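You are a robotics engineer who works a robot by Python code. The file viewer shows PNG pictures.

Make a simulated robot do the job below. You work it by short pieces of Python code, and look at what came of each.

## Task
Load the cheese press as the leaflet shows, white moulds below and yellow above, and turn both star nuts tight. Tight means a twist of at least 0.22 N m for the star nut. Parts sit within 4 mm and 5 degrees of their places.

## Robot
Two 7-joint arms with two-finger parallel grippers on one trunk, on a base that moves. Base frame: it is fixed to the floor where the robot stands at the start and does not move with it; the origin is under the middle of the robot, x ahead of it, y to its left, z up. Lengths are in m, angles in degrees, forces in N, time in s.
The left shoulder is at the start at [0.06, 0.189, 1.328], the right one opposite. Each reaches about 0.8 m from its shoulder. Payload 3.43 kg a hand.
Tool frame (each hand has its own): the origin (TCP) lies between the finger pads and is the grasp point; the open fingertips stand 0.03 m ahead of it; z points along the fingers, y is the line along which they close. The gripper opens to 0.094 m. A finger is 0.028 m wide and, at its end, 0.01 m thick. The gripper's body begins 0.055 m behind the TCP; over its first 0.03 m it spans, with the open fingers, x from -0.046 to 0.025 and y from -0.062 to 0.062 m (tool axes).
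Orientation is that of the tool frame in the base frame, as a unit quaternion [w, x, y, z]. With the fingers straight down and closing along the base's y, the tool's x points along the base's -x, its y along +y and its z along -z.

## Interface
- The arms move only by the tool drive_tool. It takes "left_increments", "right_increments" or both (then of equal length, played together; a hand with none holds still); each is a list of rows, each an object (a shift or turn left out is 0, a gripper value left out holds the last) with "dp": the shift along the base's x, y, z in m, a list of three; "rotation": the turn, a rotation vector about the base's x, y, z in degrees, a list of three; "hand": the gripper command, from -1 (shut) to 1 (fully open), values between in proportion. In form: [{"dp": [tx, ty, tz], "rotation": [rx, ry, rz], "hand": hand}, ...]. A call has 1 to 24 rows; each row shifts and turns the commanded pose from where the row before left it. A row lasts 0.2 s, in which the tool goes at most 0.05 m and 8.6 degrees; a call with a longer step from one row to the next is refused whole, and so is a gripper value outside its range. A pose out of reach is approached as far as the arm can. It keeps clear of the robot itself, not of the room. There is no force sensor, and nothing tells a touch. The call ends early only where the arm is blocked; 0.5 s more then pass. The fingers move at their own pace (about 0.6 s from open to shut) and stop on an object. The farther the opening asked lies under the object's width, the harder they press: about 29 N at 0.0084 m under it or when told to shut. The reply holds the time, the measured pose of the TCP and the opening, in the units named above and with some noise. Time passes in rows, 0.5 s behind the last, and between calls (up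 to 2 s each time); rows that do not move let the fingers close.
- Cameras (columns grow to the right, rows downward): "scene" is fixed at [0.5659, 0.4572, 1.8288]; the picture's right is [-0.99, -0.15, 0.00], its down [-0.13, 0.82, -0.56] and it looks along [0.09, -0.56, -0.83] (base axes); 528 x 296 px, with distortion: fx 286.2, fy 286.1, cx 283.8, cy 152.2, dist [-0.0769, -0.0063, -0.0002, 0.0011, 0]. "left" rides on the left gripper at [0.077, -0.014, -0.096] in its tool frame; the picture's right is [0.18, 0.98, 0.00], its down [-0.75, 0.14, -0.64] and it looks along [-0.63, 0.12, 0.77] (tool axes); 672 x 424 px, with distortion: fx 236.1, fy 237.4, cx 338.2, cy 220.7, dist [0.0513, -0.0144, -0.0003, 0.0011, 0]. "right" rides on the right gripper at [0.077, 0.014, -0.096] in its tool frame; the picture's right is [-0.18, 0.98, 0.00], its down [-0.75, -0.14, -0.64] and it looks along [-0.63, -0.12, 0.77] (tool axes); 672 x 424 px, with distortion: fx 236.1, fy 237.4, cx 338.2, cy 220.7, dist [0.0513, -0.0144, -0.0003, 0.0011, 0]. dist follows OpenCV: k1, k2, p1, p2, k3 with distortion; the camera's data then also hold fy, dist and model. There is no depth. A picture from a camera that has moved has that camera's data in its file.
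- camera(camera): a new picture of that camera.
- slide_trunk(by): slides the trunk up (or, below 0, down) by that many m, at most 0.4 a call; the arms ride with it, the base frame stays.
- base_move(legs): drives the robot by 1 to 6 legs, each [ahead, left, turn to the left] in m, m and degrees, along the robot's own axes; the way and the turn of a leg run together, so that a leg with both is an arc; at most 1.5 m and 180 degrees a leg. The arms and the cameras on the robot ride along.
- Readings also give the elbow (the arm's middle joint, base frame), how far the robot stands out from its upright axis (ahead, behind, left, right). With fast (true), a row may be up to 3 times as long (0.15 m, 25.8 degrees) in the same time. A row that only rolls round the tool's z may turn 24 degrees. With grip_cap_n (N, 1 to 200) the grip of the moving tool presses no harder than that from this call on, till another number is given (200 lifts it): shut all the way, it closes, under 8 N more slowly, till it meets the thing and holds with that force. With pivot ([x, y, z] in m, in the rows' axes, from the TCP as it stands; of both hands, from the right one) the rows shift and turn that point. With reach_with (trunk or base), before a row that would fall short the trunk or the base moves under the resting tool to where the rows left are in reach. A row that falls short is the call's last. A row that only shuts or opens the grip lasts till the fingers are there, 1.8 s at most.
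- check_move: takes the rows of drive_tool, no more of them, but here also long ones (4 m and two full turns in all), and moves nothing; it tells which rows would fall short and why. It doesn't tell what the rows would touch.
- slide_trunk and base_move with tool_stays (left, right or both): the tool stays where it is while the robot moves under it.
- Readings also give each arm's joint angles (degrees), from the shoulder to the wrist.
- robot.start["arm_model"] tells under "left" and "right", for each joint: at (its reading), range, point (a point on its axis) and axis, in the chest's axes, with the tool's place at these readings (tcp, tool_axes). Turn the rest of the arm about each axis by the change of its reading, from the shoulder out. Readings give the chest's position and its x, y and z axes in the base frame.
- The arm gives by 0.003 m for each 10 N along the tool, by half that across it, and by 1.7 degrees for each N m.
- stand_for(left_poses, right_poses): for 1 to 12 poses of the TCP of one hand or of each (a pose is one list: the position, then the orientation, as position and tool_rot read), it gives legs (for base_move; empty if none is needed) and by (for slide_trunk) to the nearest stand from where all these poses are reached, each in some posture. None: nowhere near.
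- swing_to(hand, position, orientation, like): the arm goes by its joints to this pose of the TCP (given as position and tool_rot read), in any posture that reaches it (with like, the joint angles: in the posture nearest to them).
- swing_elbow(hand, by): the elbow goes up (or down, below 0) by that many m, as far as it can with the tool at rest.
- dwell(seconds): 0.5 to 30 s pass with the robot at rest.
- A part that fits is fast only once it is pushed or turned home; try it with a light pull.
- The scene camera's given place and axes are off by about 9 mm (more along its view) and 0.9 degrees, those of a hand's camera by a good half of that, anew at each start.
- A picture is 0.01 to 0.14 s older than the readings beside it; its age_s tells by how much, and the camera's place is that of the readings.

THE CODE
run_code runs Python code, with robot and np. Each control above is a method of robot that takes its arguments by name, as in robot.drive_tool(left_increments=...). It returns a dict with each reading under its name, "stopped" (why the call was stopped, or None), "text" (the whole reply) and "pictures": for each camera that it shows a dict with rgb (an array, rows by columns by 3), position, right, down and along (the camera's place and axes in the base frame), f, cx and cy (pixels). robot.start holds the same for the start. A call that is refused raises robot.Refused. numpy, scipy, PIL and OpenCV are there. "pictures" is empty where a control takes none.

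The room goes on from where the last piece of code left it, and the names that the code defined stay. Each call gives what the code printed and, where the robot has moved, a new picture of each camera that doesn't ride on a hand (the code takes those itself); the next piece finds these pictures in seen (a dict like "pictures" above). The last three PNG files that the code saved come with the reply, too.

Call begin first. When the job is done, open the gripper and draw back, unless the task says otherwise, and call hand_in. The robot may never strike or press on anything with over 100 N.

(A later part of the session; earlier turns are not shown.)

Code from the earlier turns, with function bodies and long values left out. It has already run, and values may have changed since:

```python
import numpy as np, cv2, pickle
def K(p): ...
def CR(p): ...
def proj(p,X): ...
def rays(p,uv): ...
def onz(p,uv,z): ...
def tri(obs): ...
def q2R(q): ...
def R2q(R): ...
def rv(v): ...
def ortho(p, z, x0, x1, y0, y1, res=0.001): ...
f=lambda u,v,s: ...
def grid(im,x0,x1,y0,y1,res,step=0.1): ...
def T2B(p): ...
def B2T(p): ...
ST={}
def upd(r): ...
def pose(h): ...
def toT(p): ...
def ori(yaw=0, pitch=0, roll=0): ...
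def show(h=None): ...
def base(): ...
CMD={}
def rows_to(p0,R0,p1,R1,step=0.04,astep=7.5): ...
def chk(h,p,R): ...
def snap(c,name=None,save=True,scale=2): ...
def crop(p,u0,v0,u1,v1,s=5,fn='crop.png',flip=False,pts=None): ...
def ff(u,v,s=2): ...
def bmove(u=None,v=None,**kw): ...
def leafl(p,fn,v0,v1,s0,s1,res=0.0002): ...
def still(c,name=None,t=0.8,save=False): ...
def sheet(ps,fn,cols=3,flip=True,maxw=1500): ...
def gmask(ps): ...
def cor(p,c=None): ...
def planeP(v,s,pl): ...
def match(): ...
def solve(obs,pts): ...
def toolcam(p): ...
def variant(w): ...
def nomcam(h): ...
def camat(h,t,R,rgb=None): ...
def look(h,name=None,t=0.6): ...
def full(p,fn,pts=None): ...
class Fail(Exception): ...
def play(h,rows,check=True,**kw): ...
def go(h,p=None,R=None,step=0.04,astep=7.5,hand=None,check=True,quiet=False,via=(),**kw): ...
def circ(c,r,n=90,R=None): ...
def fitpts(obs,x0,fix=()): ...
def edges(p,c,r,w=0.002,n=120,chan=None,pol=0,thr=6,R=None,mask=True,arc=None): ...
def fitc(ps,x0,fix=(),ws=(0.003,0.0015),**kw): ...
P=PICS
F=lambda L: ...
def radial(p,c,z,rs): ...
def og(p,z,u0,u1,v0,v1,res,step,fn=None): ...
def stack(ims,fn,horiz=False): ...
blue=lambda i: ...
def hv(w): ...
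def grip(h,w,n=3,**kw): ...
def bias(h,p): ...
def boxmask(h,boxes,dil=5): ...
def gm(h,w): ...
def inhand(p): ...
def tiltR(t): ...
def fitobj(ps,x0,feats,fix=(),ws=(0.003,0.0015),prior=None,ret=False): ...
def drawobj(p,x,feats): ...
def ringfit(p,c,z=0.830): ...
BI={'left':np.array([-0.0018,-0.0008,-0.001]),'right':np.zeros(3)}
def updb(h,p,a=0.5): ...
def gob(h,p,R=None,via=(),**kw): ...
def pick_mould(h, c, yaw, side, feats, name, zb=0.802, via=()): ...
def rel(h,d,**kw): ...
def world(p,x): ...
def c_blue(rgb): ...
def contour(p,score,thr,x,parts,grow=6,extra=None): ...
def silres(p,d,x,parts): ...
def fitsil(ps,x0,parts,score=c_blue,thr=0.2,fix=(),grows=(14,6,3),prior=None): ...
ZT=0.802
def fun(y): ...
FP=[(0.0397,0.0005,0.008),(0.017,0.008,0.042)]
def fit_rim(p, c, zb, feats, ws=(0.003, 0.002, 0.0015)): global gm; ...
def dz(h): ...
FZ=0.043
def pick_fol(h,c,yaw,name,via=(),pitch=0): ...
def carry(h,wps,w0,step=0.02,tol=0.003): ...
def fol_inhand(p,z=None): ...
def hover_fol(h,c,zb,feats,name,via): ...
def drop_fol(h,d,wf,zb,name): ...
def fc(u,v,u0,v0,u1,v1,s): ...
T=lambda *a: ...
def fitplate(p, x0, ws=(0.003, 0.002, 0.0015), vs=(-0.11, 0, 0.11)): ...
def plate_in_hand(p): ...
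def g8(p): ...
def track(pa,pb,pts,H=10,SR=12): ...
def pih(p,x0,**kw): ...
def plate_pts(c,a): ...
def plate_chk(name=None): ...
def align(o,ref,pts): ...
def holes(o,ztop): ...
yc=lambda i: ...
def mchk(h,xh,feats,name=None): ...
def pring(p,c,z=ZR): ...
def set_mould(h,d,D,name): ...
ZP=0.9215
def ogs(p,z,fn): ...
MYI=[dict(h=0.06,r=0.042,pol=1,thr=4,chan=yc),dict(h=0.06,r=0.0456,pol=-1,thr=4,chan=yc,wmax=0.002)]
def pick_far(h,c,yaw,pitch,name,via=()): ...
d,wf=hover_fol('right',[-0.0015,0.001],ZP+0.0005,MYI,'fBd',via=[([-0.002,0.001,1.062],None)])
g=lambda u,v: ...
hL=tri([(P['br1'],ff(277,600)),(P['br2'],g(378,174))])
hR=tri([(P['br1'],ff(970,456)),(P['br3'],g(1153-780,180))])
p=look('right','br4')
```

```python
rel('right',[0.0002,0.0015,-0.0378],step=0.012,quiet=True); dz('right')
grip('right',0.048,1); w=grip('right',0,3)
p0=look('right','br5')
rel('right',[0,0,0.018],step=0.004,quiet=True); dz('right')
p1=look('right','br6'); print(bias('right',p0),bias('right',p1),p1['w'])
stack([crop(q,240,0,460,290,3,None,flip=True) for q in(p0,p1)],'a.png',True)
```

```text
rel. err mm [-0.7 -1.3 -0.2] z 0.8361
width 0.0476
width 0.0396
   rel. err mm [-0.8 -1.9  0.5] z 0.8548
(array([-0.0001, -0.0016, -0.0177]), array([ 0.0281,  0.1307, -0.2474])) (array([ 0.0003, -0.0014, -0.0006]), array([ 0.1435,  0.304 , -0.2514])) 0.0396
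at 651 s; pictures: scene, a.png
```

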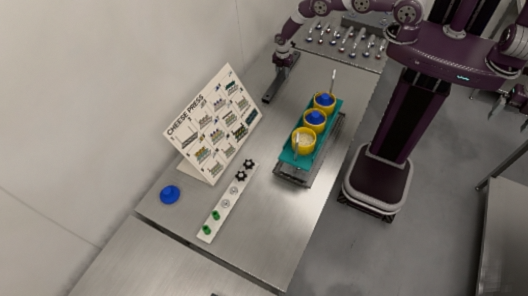

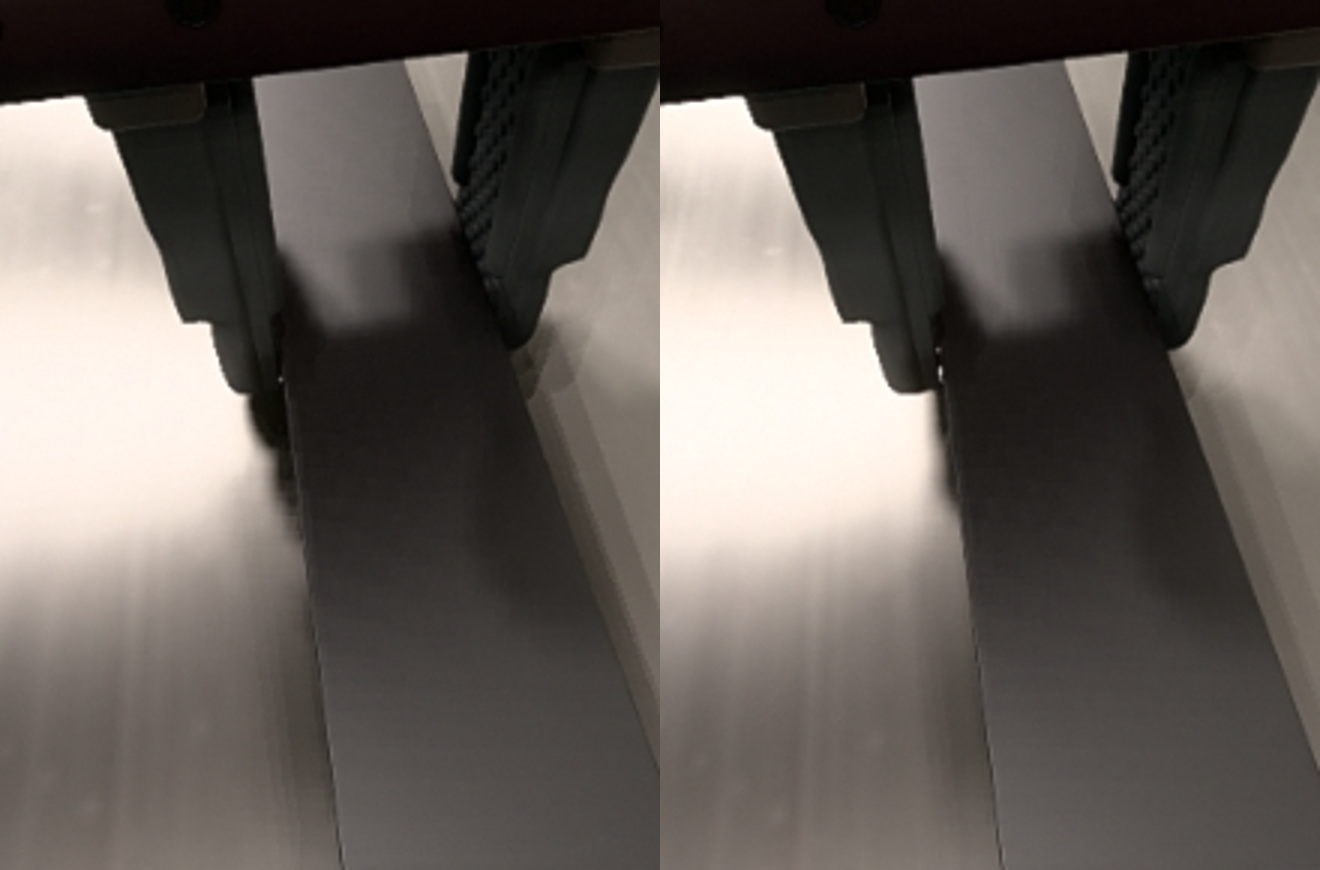

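```python
carry('right',[([0.135,-0.35,0.855],ori(90,0))],0.0396,step=0.012)
p=look('right','br7'); updb('right',p,0.7); gob('right',[0.135,-0.35,0.8362],step=0.004,quiet=True); dz('right')
grip('right',0.07,3); rel('right',[0,0,0.08],step=0.02,quiet=True)
go('right',[0.05,-0.33,1.22],ori(20,0),via=[([0.11,-0.36,1.1],ori(45,0))],quiet=True)
go('right',[-0.10,-0.06,1.22],ori(60,0),via=[([0.02,-0.15,1.22],ori(45,0))],quiet=True); show()
bmove(-0.53,-0.2)
```

```text
carried, width 0.0396
   rel. err mm [ 0.6 -1.   0.9] z 0.8371
width 0.0699
right [ 0.1373 -0.3528  0.9185] yaw/pitch/roll [90.   0.4 -0.2] w 0.0699 j [  95   51   40   85    8    3 -103] t 659.5
   err mm [ 2.5 -4.1  2.7] deg 0.5
left [-0.5996 -0.061   1.2221] yaw/pitch/roll [88.8  0.  -0.2] w 0.0942 j [  6  -8  30 121   0  37  -7] t 664.5
right [-0.1    -0.0621  1.2208] yaw/pitch/roll [59.8  0.3 -0.2] w 0.0699 j [ 19   4  15 127  -1  34  11] t 664.5
base [-0.5282 -0.1998 89.8   ]
at 667 s; pictures: scene
```

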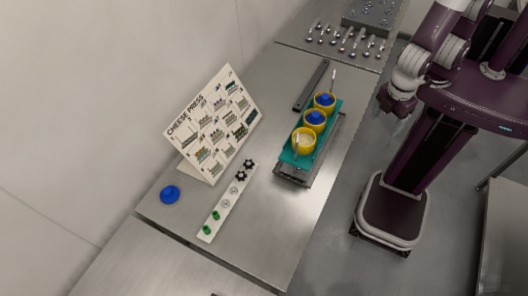

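```python
r=upd(robot.base_move(legs=[[0,0,-90],[0,0,float(-base()[2])]])); CMD.clear(); print(base(),r['stopped'])
bmove(-0.52,0.37); print(ST['stopped'])
bmove(-0.39,0.37); print(ST['stopped'],ST['stands out']); show()
```

```text
[ -0.5303  -0.1984 -88.8   ] None
base [ -0.5158   0.381  -89.2   ]
None
base [ -0.392    0.3725 -88.9   ]
None [0.372, 0.258, 0.282, 0.332]
left [-0.1666  0.0555  1.2212] yaw/pitch/roll [-89.9   0.   -0.2] w 0.0942 j [  6  -8  30 121   0  37  -7] t 679.9
right [-0.6649  0.0439  1.2214] yaw/pitch/roll [-118.6    0.5   -0.3] w 0.0699 j [ 19   4  15 127   0  34  11] t 679.9
at 680 s; pictures: scene
```

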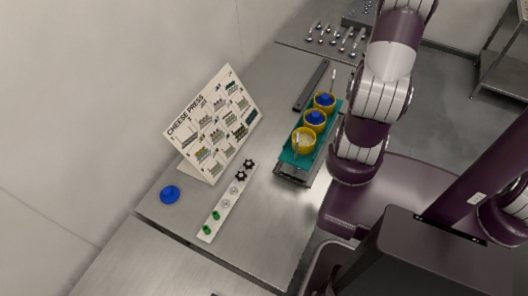

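```python
go('left',[0.15,0.42,1.15],ori(14,5),via=[([0.03,0.10,1.22],ori(-45,0)),([0.12,0.30,1.2],ori(0,0))],hand=hv(0.07))
r=upd(robot.slide_trunk(by=-0.10)); CMD.clear(); BI['left']=np.zeros(3); show('left'); print(ST['chest position'])
for pt in(18,22,26): print(pt,chk('left',[0.393,0.468,0.849],ori(14,pt))[:200])
p=look('left','fF0'); x,i=fitsil([p,P['lf1']] if False else [p],[0.397,0.469,ZT,0,0],FP,fix=(2,3,4)); print(i); full(p,'a.png')
```

```text
left [0.1481 0.4202 1.1509] yaw/pitch/roll [14.2  5.   0. ] w 0.07 j [106  15  32 103   0  25  -3] t 684.1
   err mm [-1.9  0.2  0.9] deg 0.2
left [0.1474 0.4203 1.0499] yaw/pitch/roll [14.2  5.   0. ] w 0.07 j [106  16  29 104   0  25  -3] t 686.0
[0.289, 0.174, 1.2325]
18 every row is in reach
22 every row is in reach
26 every row is in reach
c [406.2 482.1 802. ] tilt [0. 0.] rms 0.15px n [107]
at 687 s; pictures: scene, a.png
```

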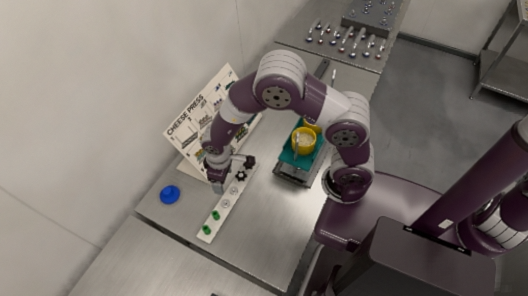

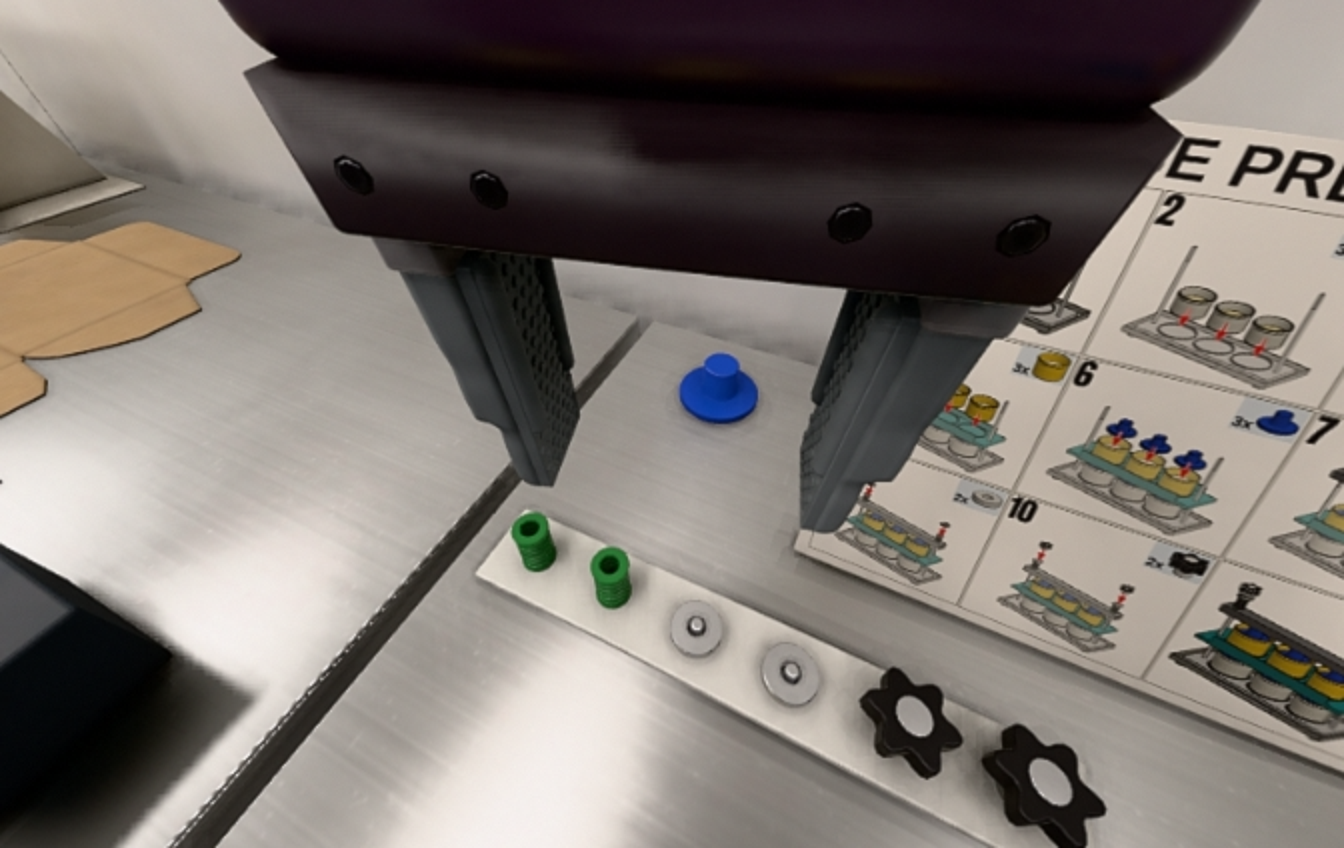

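```python
x=pick_far('left',[0.406,0.482],15,22,'fF',via=[([0.27,0.47,0.98],ori(15,22))])
```

```text
seen c [407.2 481.8 802. ] tilt [0. 0.] rms 0.25px n [321]
   rel. err mm [ 1.1  1.4 -2.4] z 0.8466
width 0.042
width 0.0331
held c [407.5 482.3 820.4] tilt [-0.8  0.8] rms 0.53px n [202] 0.0331 [0.4041 0.4818 0.8673]
at 695 s; pictures: scene, a.png
```

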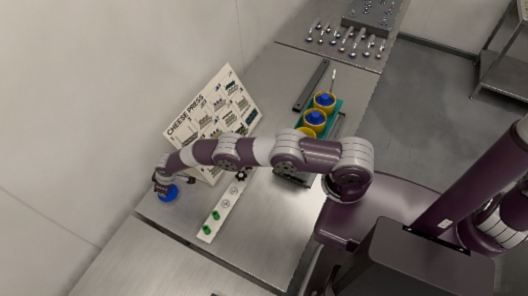

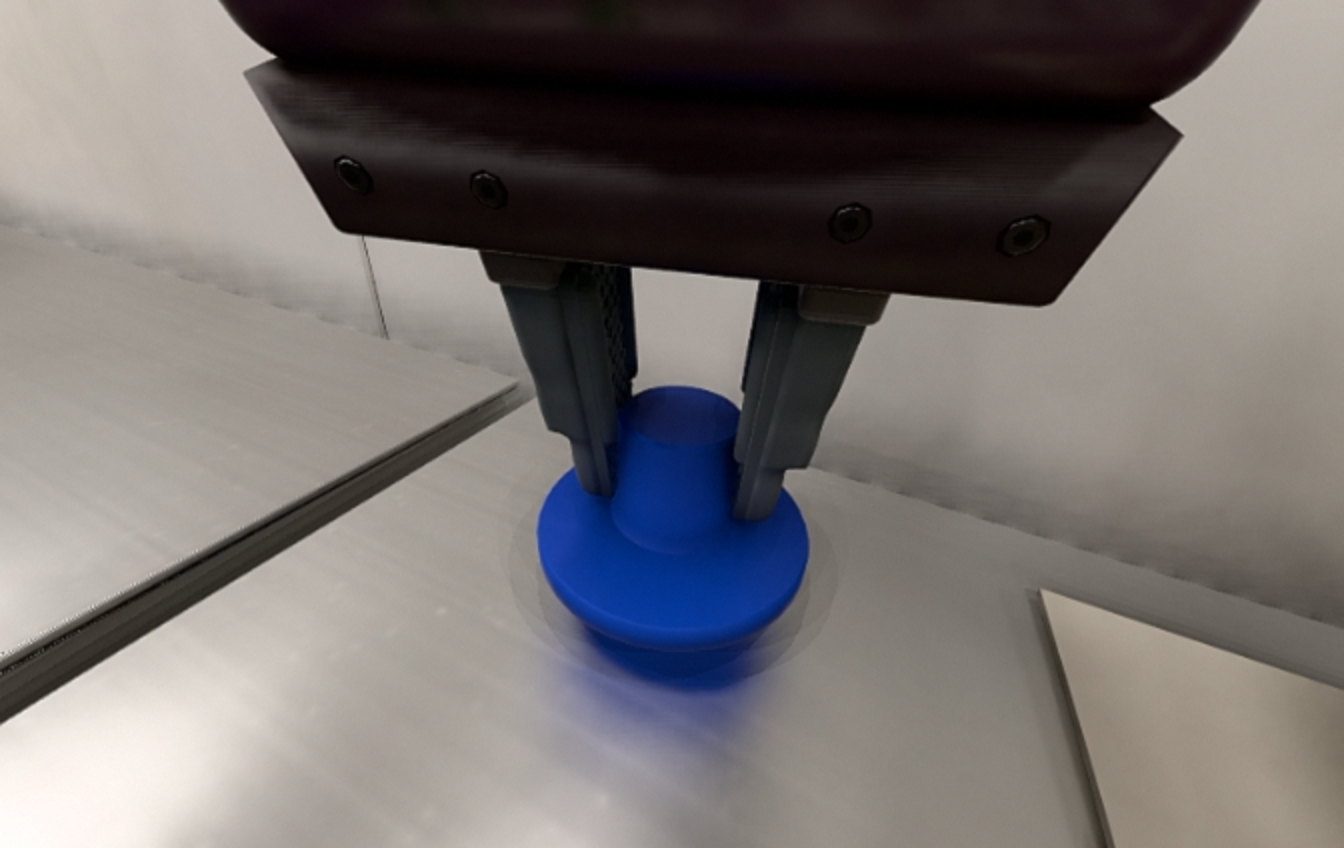

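```python
carry('left',[([0.292,0.49,0.867],None)],0.033,step=0.012)
p=look('left','fFc'); updb('left',p,0.7); gob('left',[0.292,0.49,0.8485],step=0.004,quiet=True); dz('left')
grip('left',0.07,3); rel('left',[-0.01,0,0.05],step=0.015,quiet=True)
xh=pick_fol('left',[0.2955,0.4905],10,'fF2')
carry('left',[([0.28,0.49,0.925],None),([0.09,0.44,0.925],None)],0.033,step=0.015)
r=upd(robot.slide_trunk(by=0.12)); CMD.clear(); BI['left']=np.zeros(3); show('left')
```

```text
carried, width 0.0331
   rel. err mm [ 1.8 -0.5 -0.5] z 0.848
width 0.0699
seen c [295.7 491.5 802. ] tilt [0. 0.] rms 0.29px n [295]
width 0.0421
width 0.033
in hand c [  1.5  -0.  -41.2] tilt [ 0.7 -5.7] rms 0.42px n [247] 0.033
in hand c [  1.5  -0.  -41.3] tilt [ 0.6 -5.6] rms 0.42px n [246] 0.033
carried, width 0.033
left [0.0921 0.4407 1.0438] yaw/pitch/roll [10.1 -0.4  0.3] w 0.033 j [112  33  34 105  -2   8 -12] t 716.8
at 717 s; pictures: scene, a.png
```

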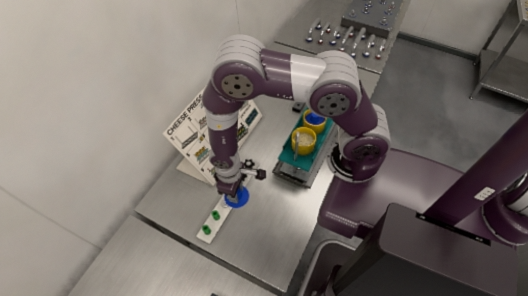

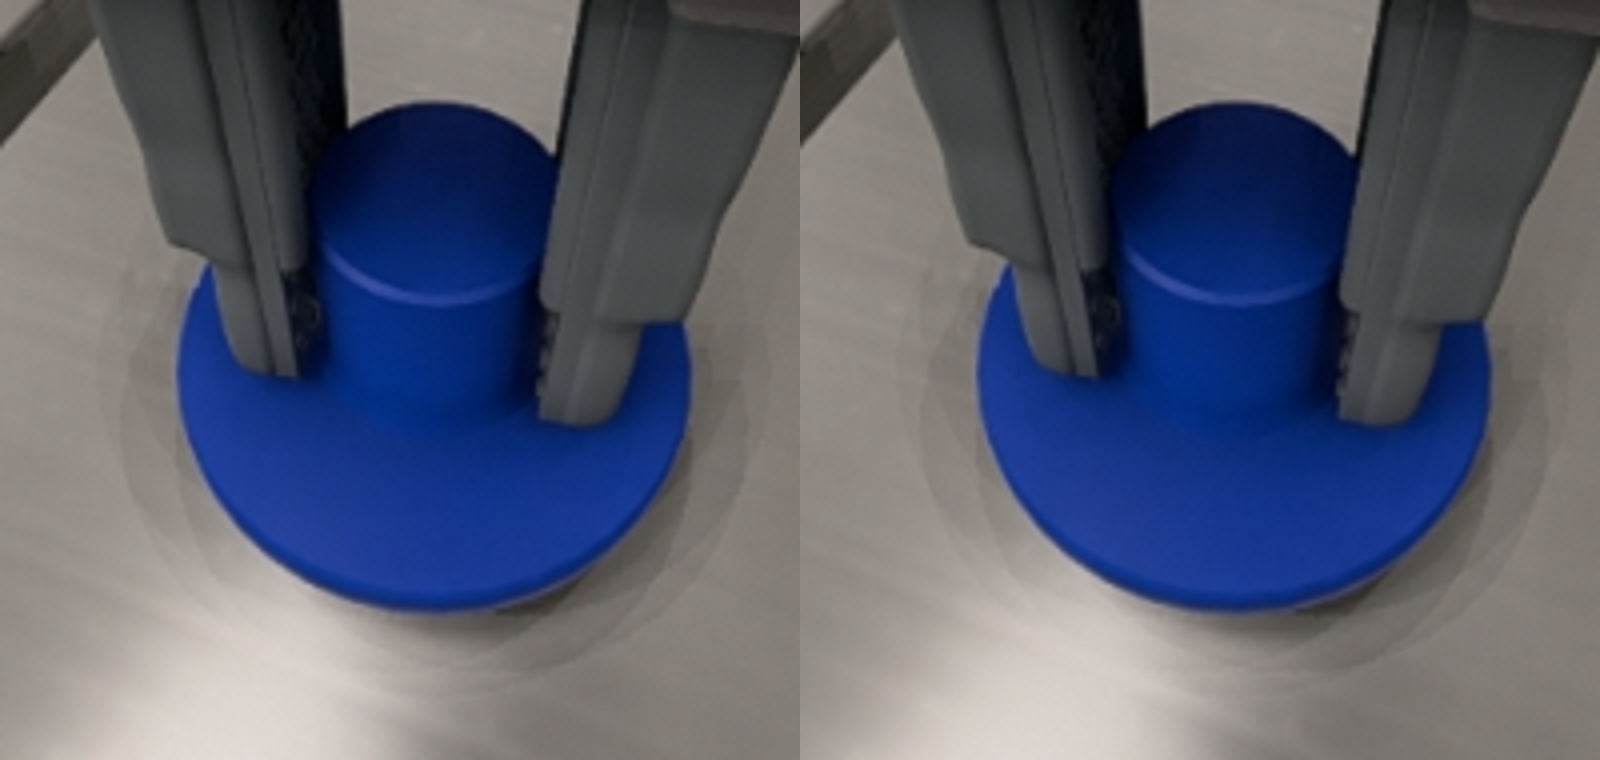

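```python
carry('left',[([0.13,0.36,1.06],ori(90,0))],0.033,step=0.015)
p=look('left','fF3'); q=inhand(p)
for fx,pr in(((3,4),None),((),None),((3,),None)):
    x,i=fitsil([q],[0,0,-FZ,0,0],FP,grows=(8,5,3),fix=fx,prior=pr); print(i)
KT=[dict(h=0.042,r=0.0165,pol=0,thr=2)]
x0,_=fitsil([q],[0,0,-FZ,0,0],FP,grows=(8,5,3),fix=(3,4))
FD=[dict(h=0,r=.0397),dict(h=.008,r=.0397),dict(h=.042,r=.017)]
stack([crop(p,260,100,430,260,4,None,flip=True,pts=drawobj(q,y,FD)) for y in(x0,x)],'a.png',True)
```

```text
carried, width 0.033
c [  1.9   0.  -44.5] tilt [0. 0.] rms 0.46px n [243]
c [  2.2   0.1 -41.6] tilt [ 1.2 -6.5] rms 0.35px n [243]
c [  2.1  -0.  -41.6] tilt [ 0.  -6.4] rms 0.37px n [243]
at 720 s; pictures: scene, a.png
```

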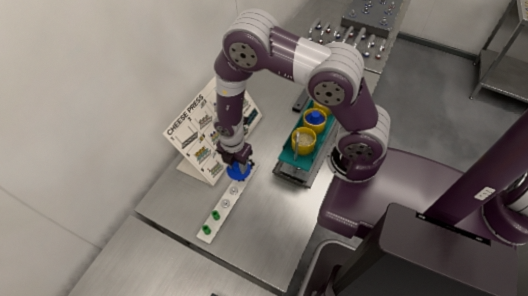

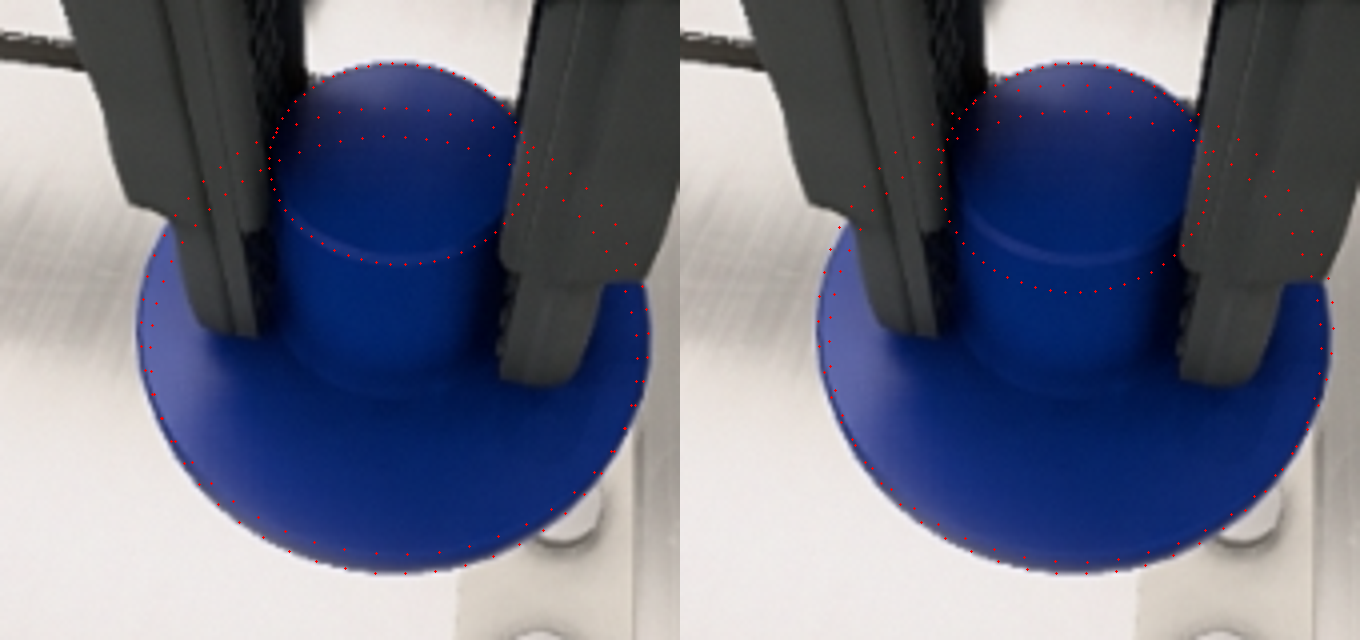

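```python
d,wf=hover_fol('left',[-0.002,0.110],ZP+0.0005,MYI,'fFd',via=[([0.13,0.10,1.065],None),([-0.002,0.103,1.065],None)])
```

```text
carried, width 0.033
follower c [  1.4   0.2 -44.1] tilt [0. 0.] rms 0.47px n [247] [-0.0032  0.1119  1.0025]
mould c [ -1.1 110.5 922. ] tilt [0. 0.] rms 0.96px n [44, 58]
shift mm [ 2.0525 -1.4122]
at 728 s; pictures: scene, a.png
```

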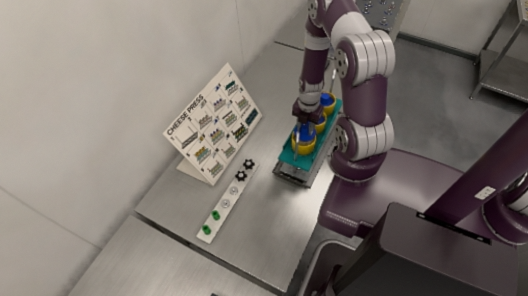

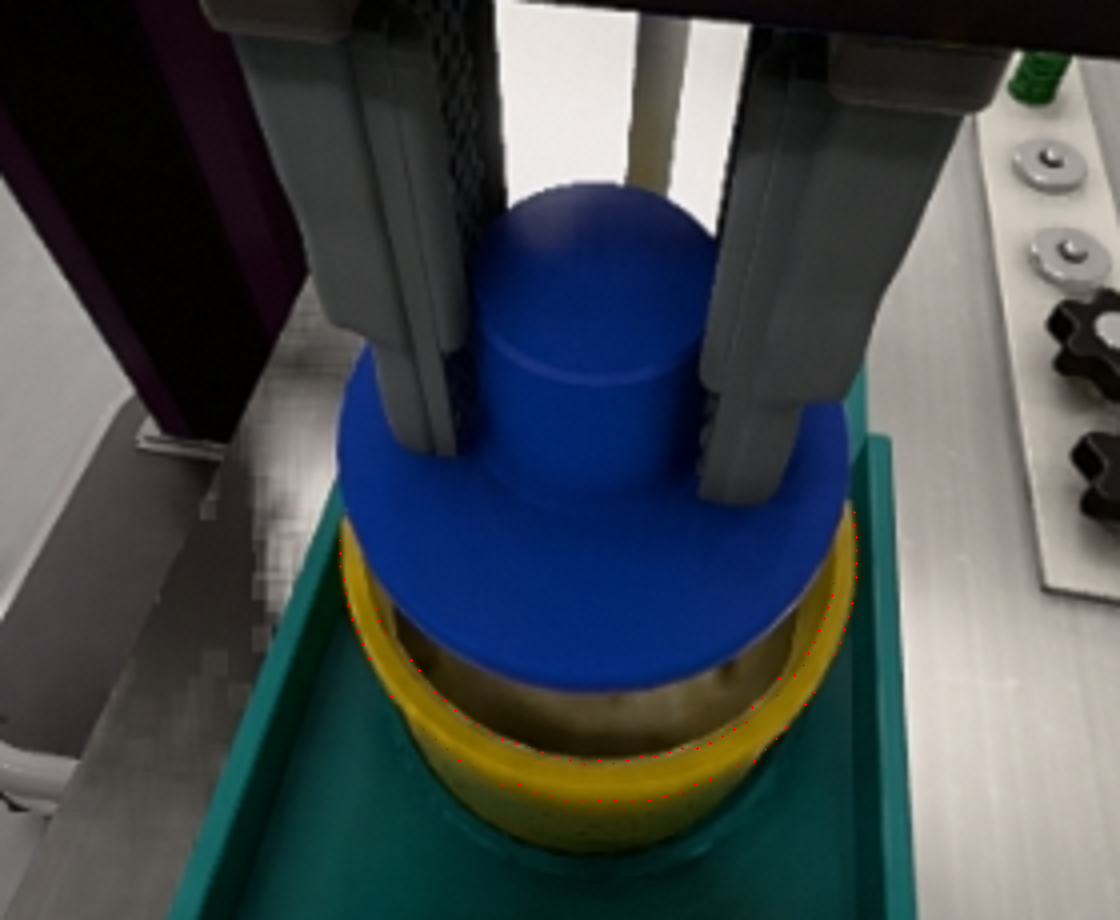

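```python
drop_fol('left',np.array([0.0019,-0.0011]),wf,ZP+0.001,'fFe')
go('left',[0.14,0.30,1.0],ori(0,0),via=[([0.0,0.10,1.14],None),([0.13,0.15,1.14],ori(45,0))],hand=1,quiet=True)
go('left',[0.17,0.262,0.885],ori(0,0),quiet=True); p1=look('left','n1')
go('left',[0.17,0.385,0.87],ori(0,0),quiet=True); p2=look('left','n2')
go('left',[0.17,0.508,0.895],ori(0,0),via=[([0.17,0.40,0.9],None)],quiet=True); p3=look('left','n3')
stack([crop(q,210,100,470,260,3,None,flip=True) for q in(p1,p2,p3)],'a.png')
```

```text
rel. err mm [-0.4 -0.2  1.3] z 1.0201
   rel. err mm [ 0.4 -0.6  2.8] z 1.0031
width 0.0419
left [0.1654 0.5089 0.8961] yaw/pitch/roll [-0.2  0.3 -0.6] w 0.0936 j [117  71  27  65   2  17 -30] t 742.2
   err mm [-4.6  0.9  1.1] deg 0.7
at 743 s; pictures: scene, b.png, a.png
```

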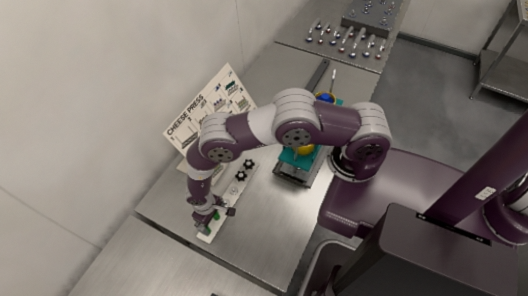

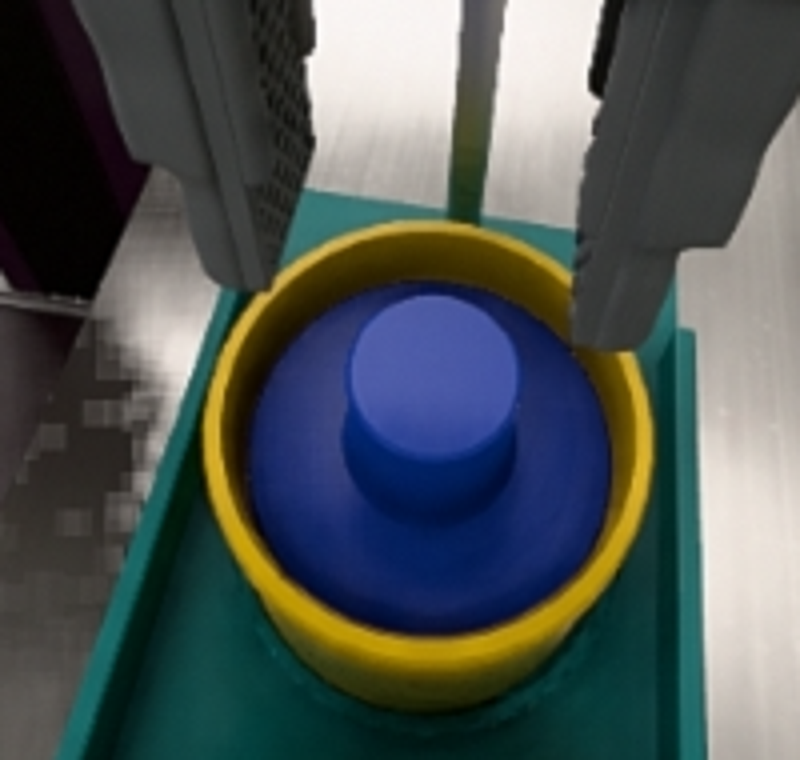

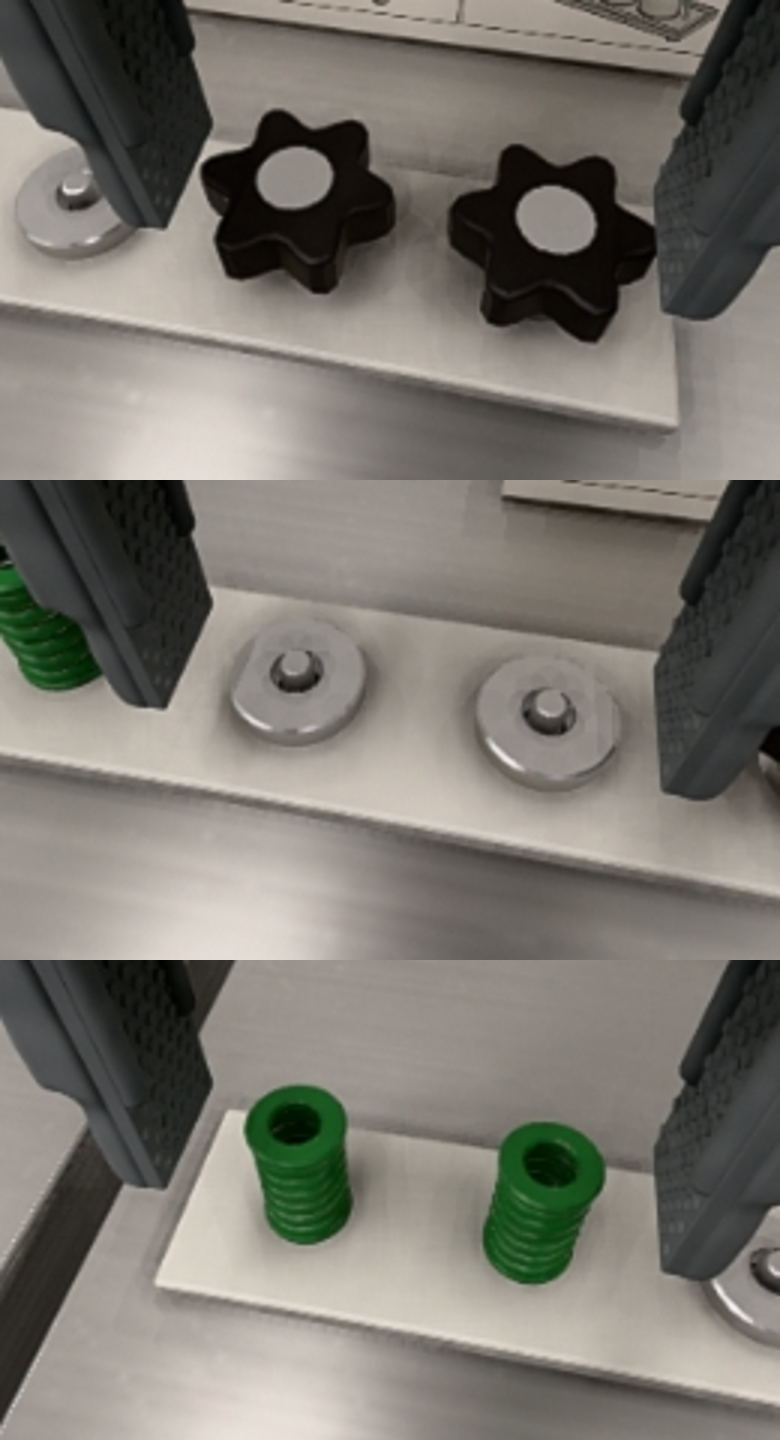

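```python
print(chk('left',[0.135,0.35,0.86],ori(-20,38))[:300])
go('left',[0.135,0.35,0.86],ori(-20,38),via=[([0.15,0.42,0.92],ori(-10,20))]); p4=look('left','n4'); crop(p4,170,60,500,290,4,'a.png',flip=True)
go('left',[0.13,0.38,0.98],ori(0,0),quiet=True)
c_green=lambda rgb:(lambda i:(i[...,1]-np.maximum(i[...,0],i[...,2]))/(i.sum(2)/3+25))(rgb.astype(np.float32))
gch=lambda i:i[...,1]-i[...,0]
pp=[P['n3'],P['s6'],P['s7']]
for v in(0.5397,0.4767):
    print('spring inner',fitc([P['n3'],P['s7']],[0.184,v,0.8485,0.0065],pol=1,ws=(0.002,0.0015,0.001),n=40,thr=3),'outer',fitc([P['n3'],P['s7']],[0.184,v,0.8485,0.012],ws=(0.002,0.0015,0.001),n=40,thr=3))
for v in(0.4163,0.3545):
    print('washer hole',fitc([P['n2'],P['s7'],P['fF0']],[0.1846,v,0.8135,0.0065],pol=1,ws=(0.002,0.0015,0.001),n=40,thr=3),'outer',fitc([P['n2'],P['s7'],P['fF0']],[0.1846,v,0.812,0.018],ws=(0.002,0.0015,0.001),n=60,thr=3))
for v in(0.2922,0.2308):
    print('cap',fitc([P['n1'],P['s7'],P['s6'],P['n4']],[0.184,v,0.838,0.0095],pol=-1,ws=(0.003,0.0015,0.001),n=40,thr=10))
```

```text
left hand would fall short: row 1 (row 1: joint 3, 7 at its end (1 is at the shoulder); short by 0.009 m and 2.0 degrees; another posture of the arm reaches the last pose; with reach_with the robot looks for a place from which the rows are in reach)
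Traceback (most recent call last):
  File "code112", line 3, in <module>
    go('left',[0.135,0.35,0.86],ori(-20,38),via=[([0.15,0.42,0.92],ori(-10,20))]); p4=look('left','n4'); crop(p4,170,60,500,290,4,'a.png',flip=True)
    ~~^^^^^^^^^^^^^^^^^^^^^^^^^^^^^^^^^^^^^^^^^^^^^^^^^^^^^^^^^^^^^^^^^^^^^^^^^^^
  File "code24", line 22, in go
    r=play(h,rows,check,**kw); CMD[h]=(p1,R1)
  File "code24", line 10, in play
    raise Fail('check(%d): '%i+t)
Fail: check(0): left hand would fall short: row 6 (row 6: joint 3, 7 at its end (1 is at the shoulder); short by 0.011 m and 2.0 degrees; another posture of the arm reaches the last pose; with reach_with the robot looks for a place from which the rows are in reach)
at 743 s; pictures: scene
```

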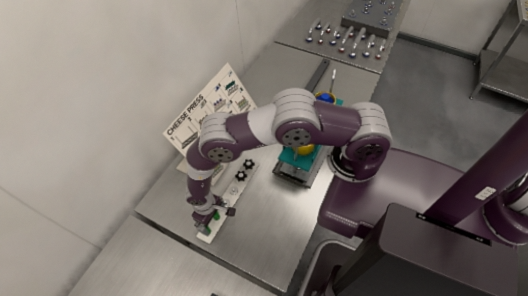

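```python
go('left',[0.13,0.42,1.0],ori(0,0),quiet=True)
c_green=lambda rgb:(lambda i:(i[...,1]-np.maximum(i[...,0],i[...,2]))/(i.sum(2)/3+25))(rgb.astype(np.float32))
for v in(0.5397,0.4767):
    print('spring inner',fitc([P['n3'],P['s7']],[0.184,v,0.8485,0.0065],pol=1,ws=(0.002,0.0015,0.001),n=40,thr=3),'outer',fitc([P['n3'],P['s7']],[0.184,v,0.8485,0.012],ws=(0.002,0.0015,0.001),n=40,thr=3))
for v in(0.4163,0.3545):
    print('washer hole',fitc([P['n2'],P['s7'],P['fF0']],[0.1846,v,0.8135,0.0065],pol=1,ws=(0.002,0.0015,0.001),n=40,thr=3),'outer',fitc([P['n2'],P['s7'],P['fF0']],[0.1846,v,0.812,0.018],ws=(0.002,0.0015,0.001),n=60,thr=3))
for v in(0.2922,0.2308):
    print('cap',fitc([P['n1'],P['s7'],P['s6'],P['fF0']],[0.184,v,0.838,0.0095],pol=-1,ws=(0.003,0.0015,0.001),n=40,thr=10))
def zoom(p,X,half=30,s=8,pts=None):
    u,v=np.round(proj(p,X)[0]).astype(int); return crop(p,u-half,v-half,u+half,v+half,s,None,flip=True,pts=None if pts is None else proj(p,pts))
ruler=lambda u,v:[[u,v,z] for z in np.arange(0.805,0.851,0.005)]
stack([zoom(P['w1b'],[0.184,0.292,0.825],35,7),zoom(P['w1c'],[0.184,0.292,0.825],35,7),zoom(P['y1b'],[0.184,0.54,0.825],35,7)],'a.png',True)
og(P['n1'],0.838,0.15,0.22,0.195,0.33,0.0001,0.01,'b.png')
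```

```text
spring inner (array([0.1842, 0.5406, 0.848 , 0.0064]), np.float64(0.36), [39, 29]) outer (array([0.1844, 0.5403, 0.8472, 0.0126]), np.float64(0.35), [34, 33])
spring inner (array([0.1839, 0.4784, 0.8477, 0.0064]), np.float64(0.39), [39, 39]) outer (array([0.1843, 0.4781, 0.8472, 0.0124]), np.float64(0.32), [37, 38])
washer hole (array([0.1838, 0.4164, 0.8158, 0.0065]), np.float64(0.31), [38, 37, 40]) outer (array([0.1837, 0.4161, 0.8156, 0.017 ]), np.float64(0.52), [50, 45, 40])
washer hole (array([0.1832, 0.3542, 0.8168, 0.0065]), np.float64(0.31), [38, 40, 40]) outer (array([0.1839, 0.3549, 0.815 , 0.0168]), np.float64(0.41), [40, 57, 54])
cap (array([0.183 , 0.2926, 0.8391, 0.0091]), np.float64(0.29), [40, 40, 26, 40])
cap (array([0.183 , 0.2307, 0.8388, 0.0091]), np.float64(0.35), [40, 40, 37, 40])
at 744 s; pictures: scene, a.png, b.png
```

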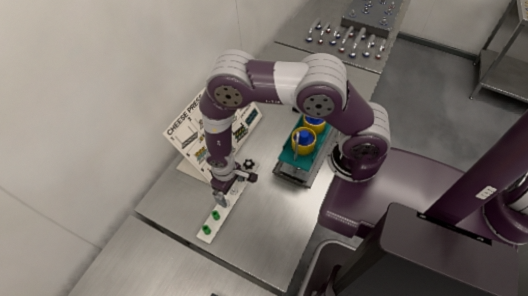

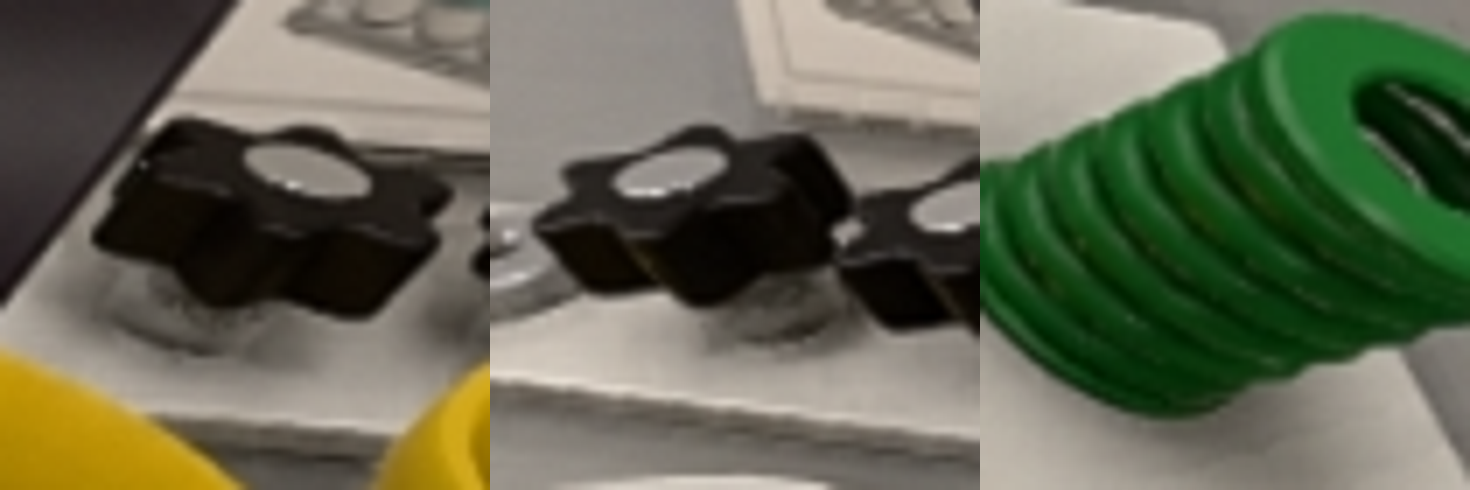

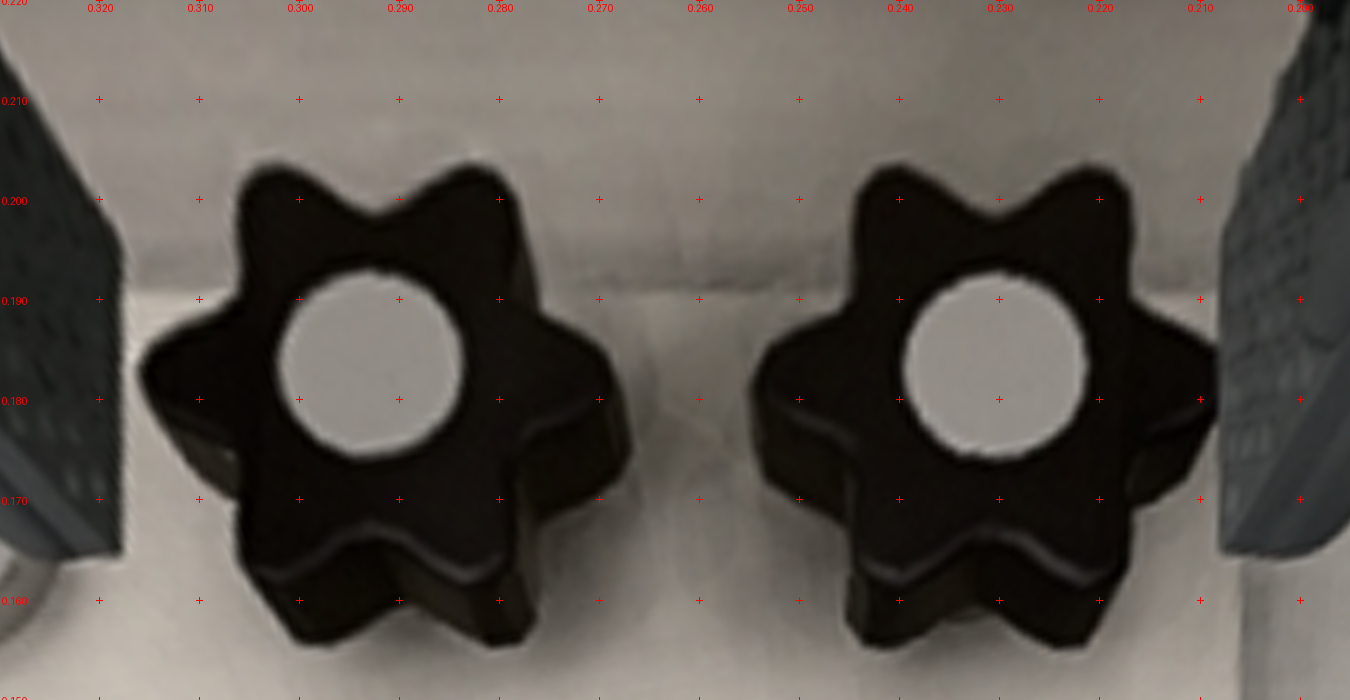

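```python
go('left',[-0.14,0.055,1.22],ori(-90,0),via=[([0.13,0.38,1.2],None),([0.03,0.10,1.22],ori(-45,0))],quiet=True)
bmove(-0.52,0.2)
r=upd(robot.base_move(legs=[[0,0,float(-base()[2])]])); CMD.clear(); print(base(),r['stopped'])
bmove(-0.41,-0.02); show(); print(ST['chest position'])
BI={'left':np.zeros(3),'right':np.zeros(3)}
```

```text
left [-0.1439  0.0548  1.2232] yaw/pitch/roll [-90.    0.4  -0.3] w 0.0936 j [ 12  -2  27 123   1  31 -14] t 749.0
   err mm [-3.9 -0.2  3.2] deg 0.5
base [ -0.5181   0.2031 -88.9   ]
[-0.5176  0.1954 -1.    ] None
base [-0.4148 -0.0159 -0.7   ]
left [-0.0859  0.2201  1.2221] yaw/pitch/roll [-1.9  0.2 -0.2] w 0.0936 j [ 12  -2  27 123   1  31 -14] t 757.6
right [-0.0936 -0.3027  1.2403] yaw/pitch/roll [-30.6   0.3  -0.2] w 0.0699 j [ 19   2  17 126   0  34  11] t 757.6
[0.1575, -0.1919, 1.3524]
at 758 s; pictures: scene
```

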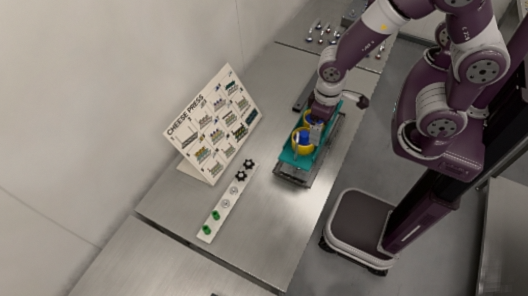

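```python
go('left',[0.05,0.16,1.21],ori(-90,15))
go('right',[0.135,-0.35,0.93],ori(0,0),via=[([0.06,-0.36,1.15],ori(0,0))],hand=1,quiet=True)
p=look('right','br8'); updb('right',p,0.8)
bh=[]
for v in(-0.17,-0.53):
    x,e,n=fitc([p],[0.135,v,0.8235,0.0065],fix=(2,3),pol=1,ws=(0.005,0.003,0.0015),n=40,mask=False); print(x,e,n); bh.append(x[:3])
print((bh[0]+bh[1])/2,np.linalg.norm(bh[0]-bh[1]),np.degrees(np.arctan2(bh[1][0]-bh[0][0],0.36)))
full(p,'b.png',pts=proj(p,np.vstack([circ(b,0.0065,12) for b in bh])))
po=look('left','obb1')
stack([zoom(po,[-0.003,0.181,1.087],25,12,[[-0.003,0.181,1.087]]),zoom(po,[-0.004,-0.179,1.075],25,12,[[-0.004,-0.179,1.087],[-0.004,-0.179,1.037]])],'a.png',True)
print(proj(po,[[-0.003,0.181,1.087],[-0.004,-0.179,1.075]]))
```

```text
left [0.0468 0.1609 1.2088] yaw/pitch/roll [-90.3  15.1  -0.1] w 0.0936 j [   7   20   26   93   21   45 -112] t 760.5
   err mm [-3.2  0.9 -1.2] deg 0.4
[ 0.1373 -0.1703  0.8235  0.0065] 0.14 [40]
[ 0.1365 -0.5313  0.8235  0.0065] 0.25 [40]
[ 0.1369 -0.3508  0.8235] 0.3609843145951513 -0.12167180866825983
[[276.2531  54.1097]
 [283.9289 259.1842]]
at 764 s; pictures: scene, b.png, a.png
```

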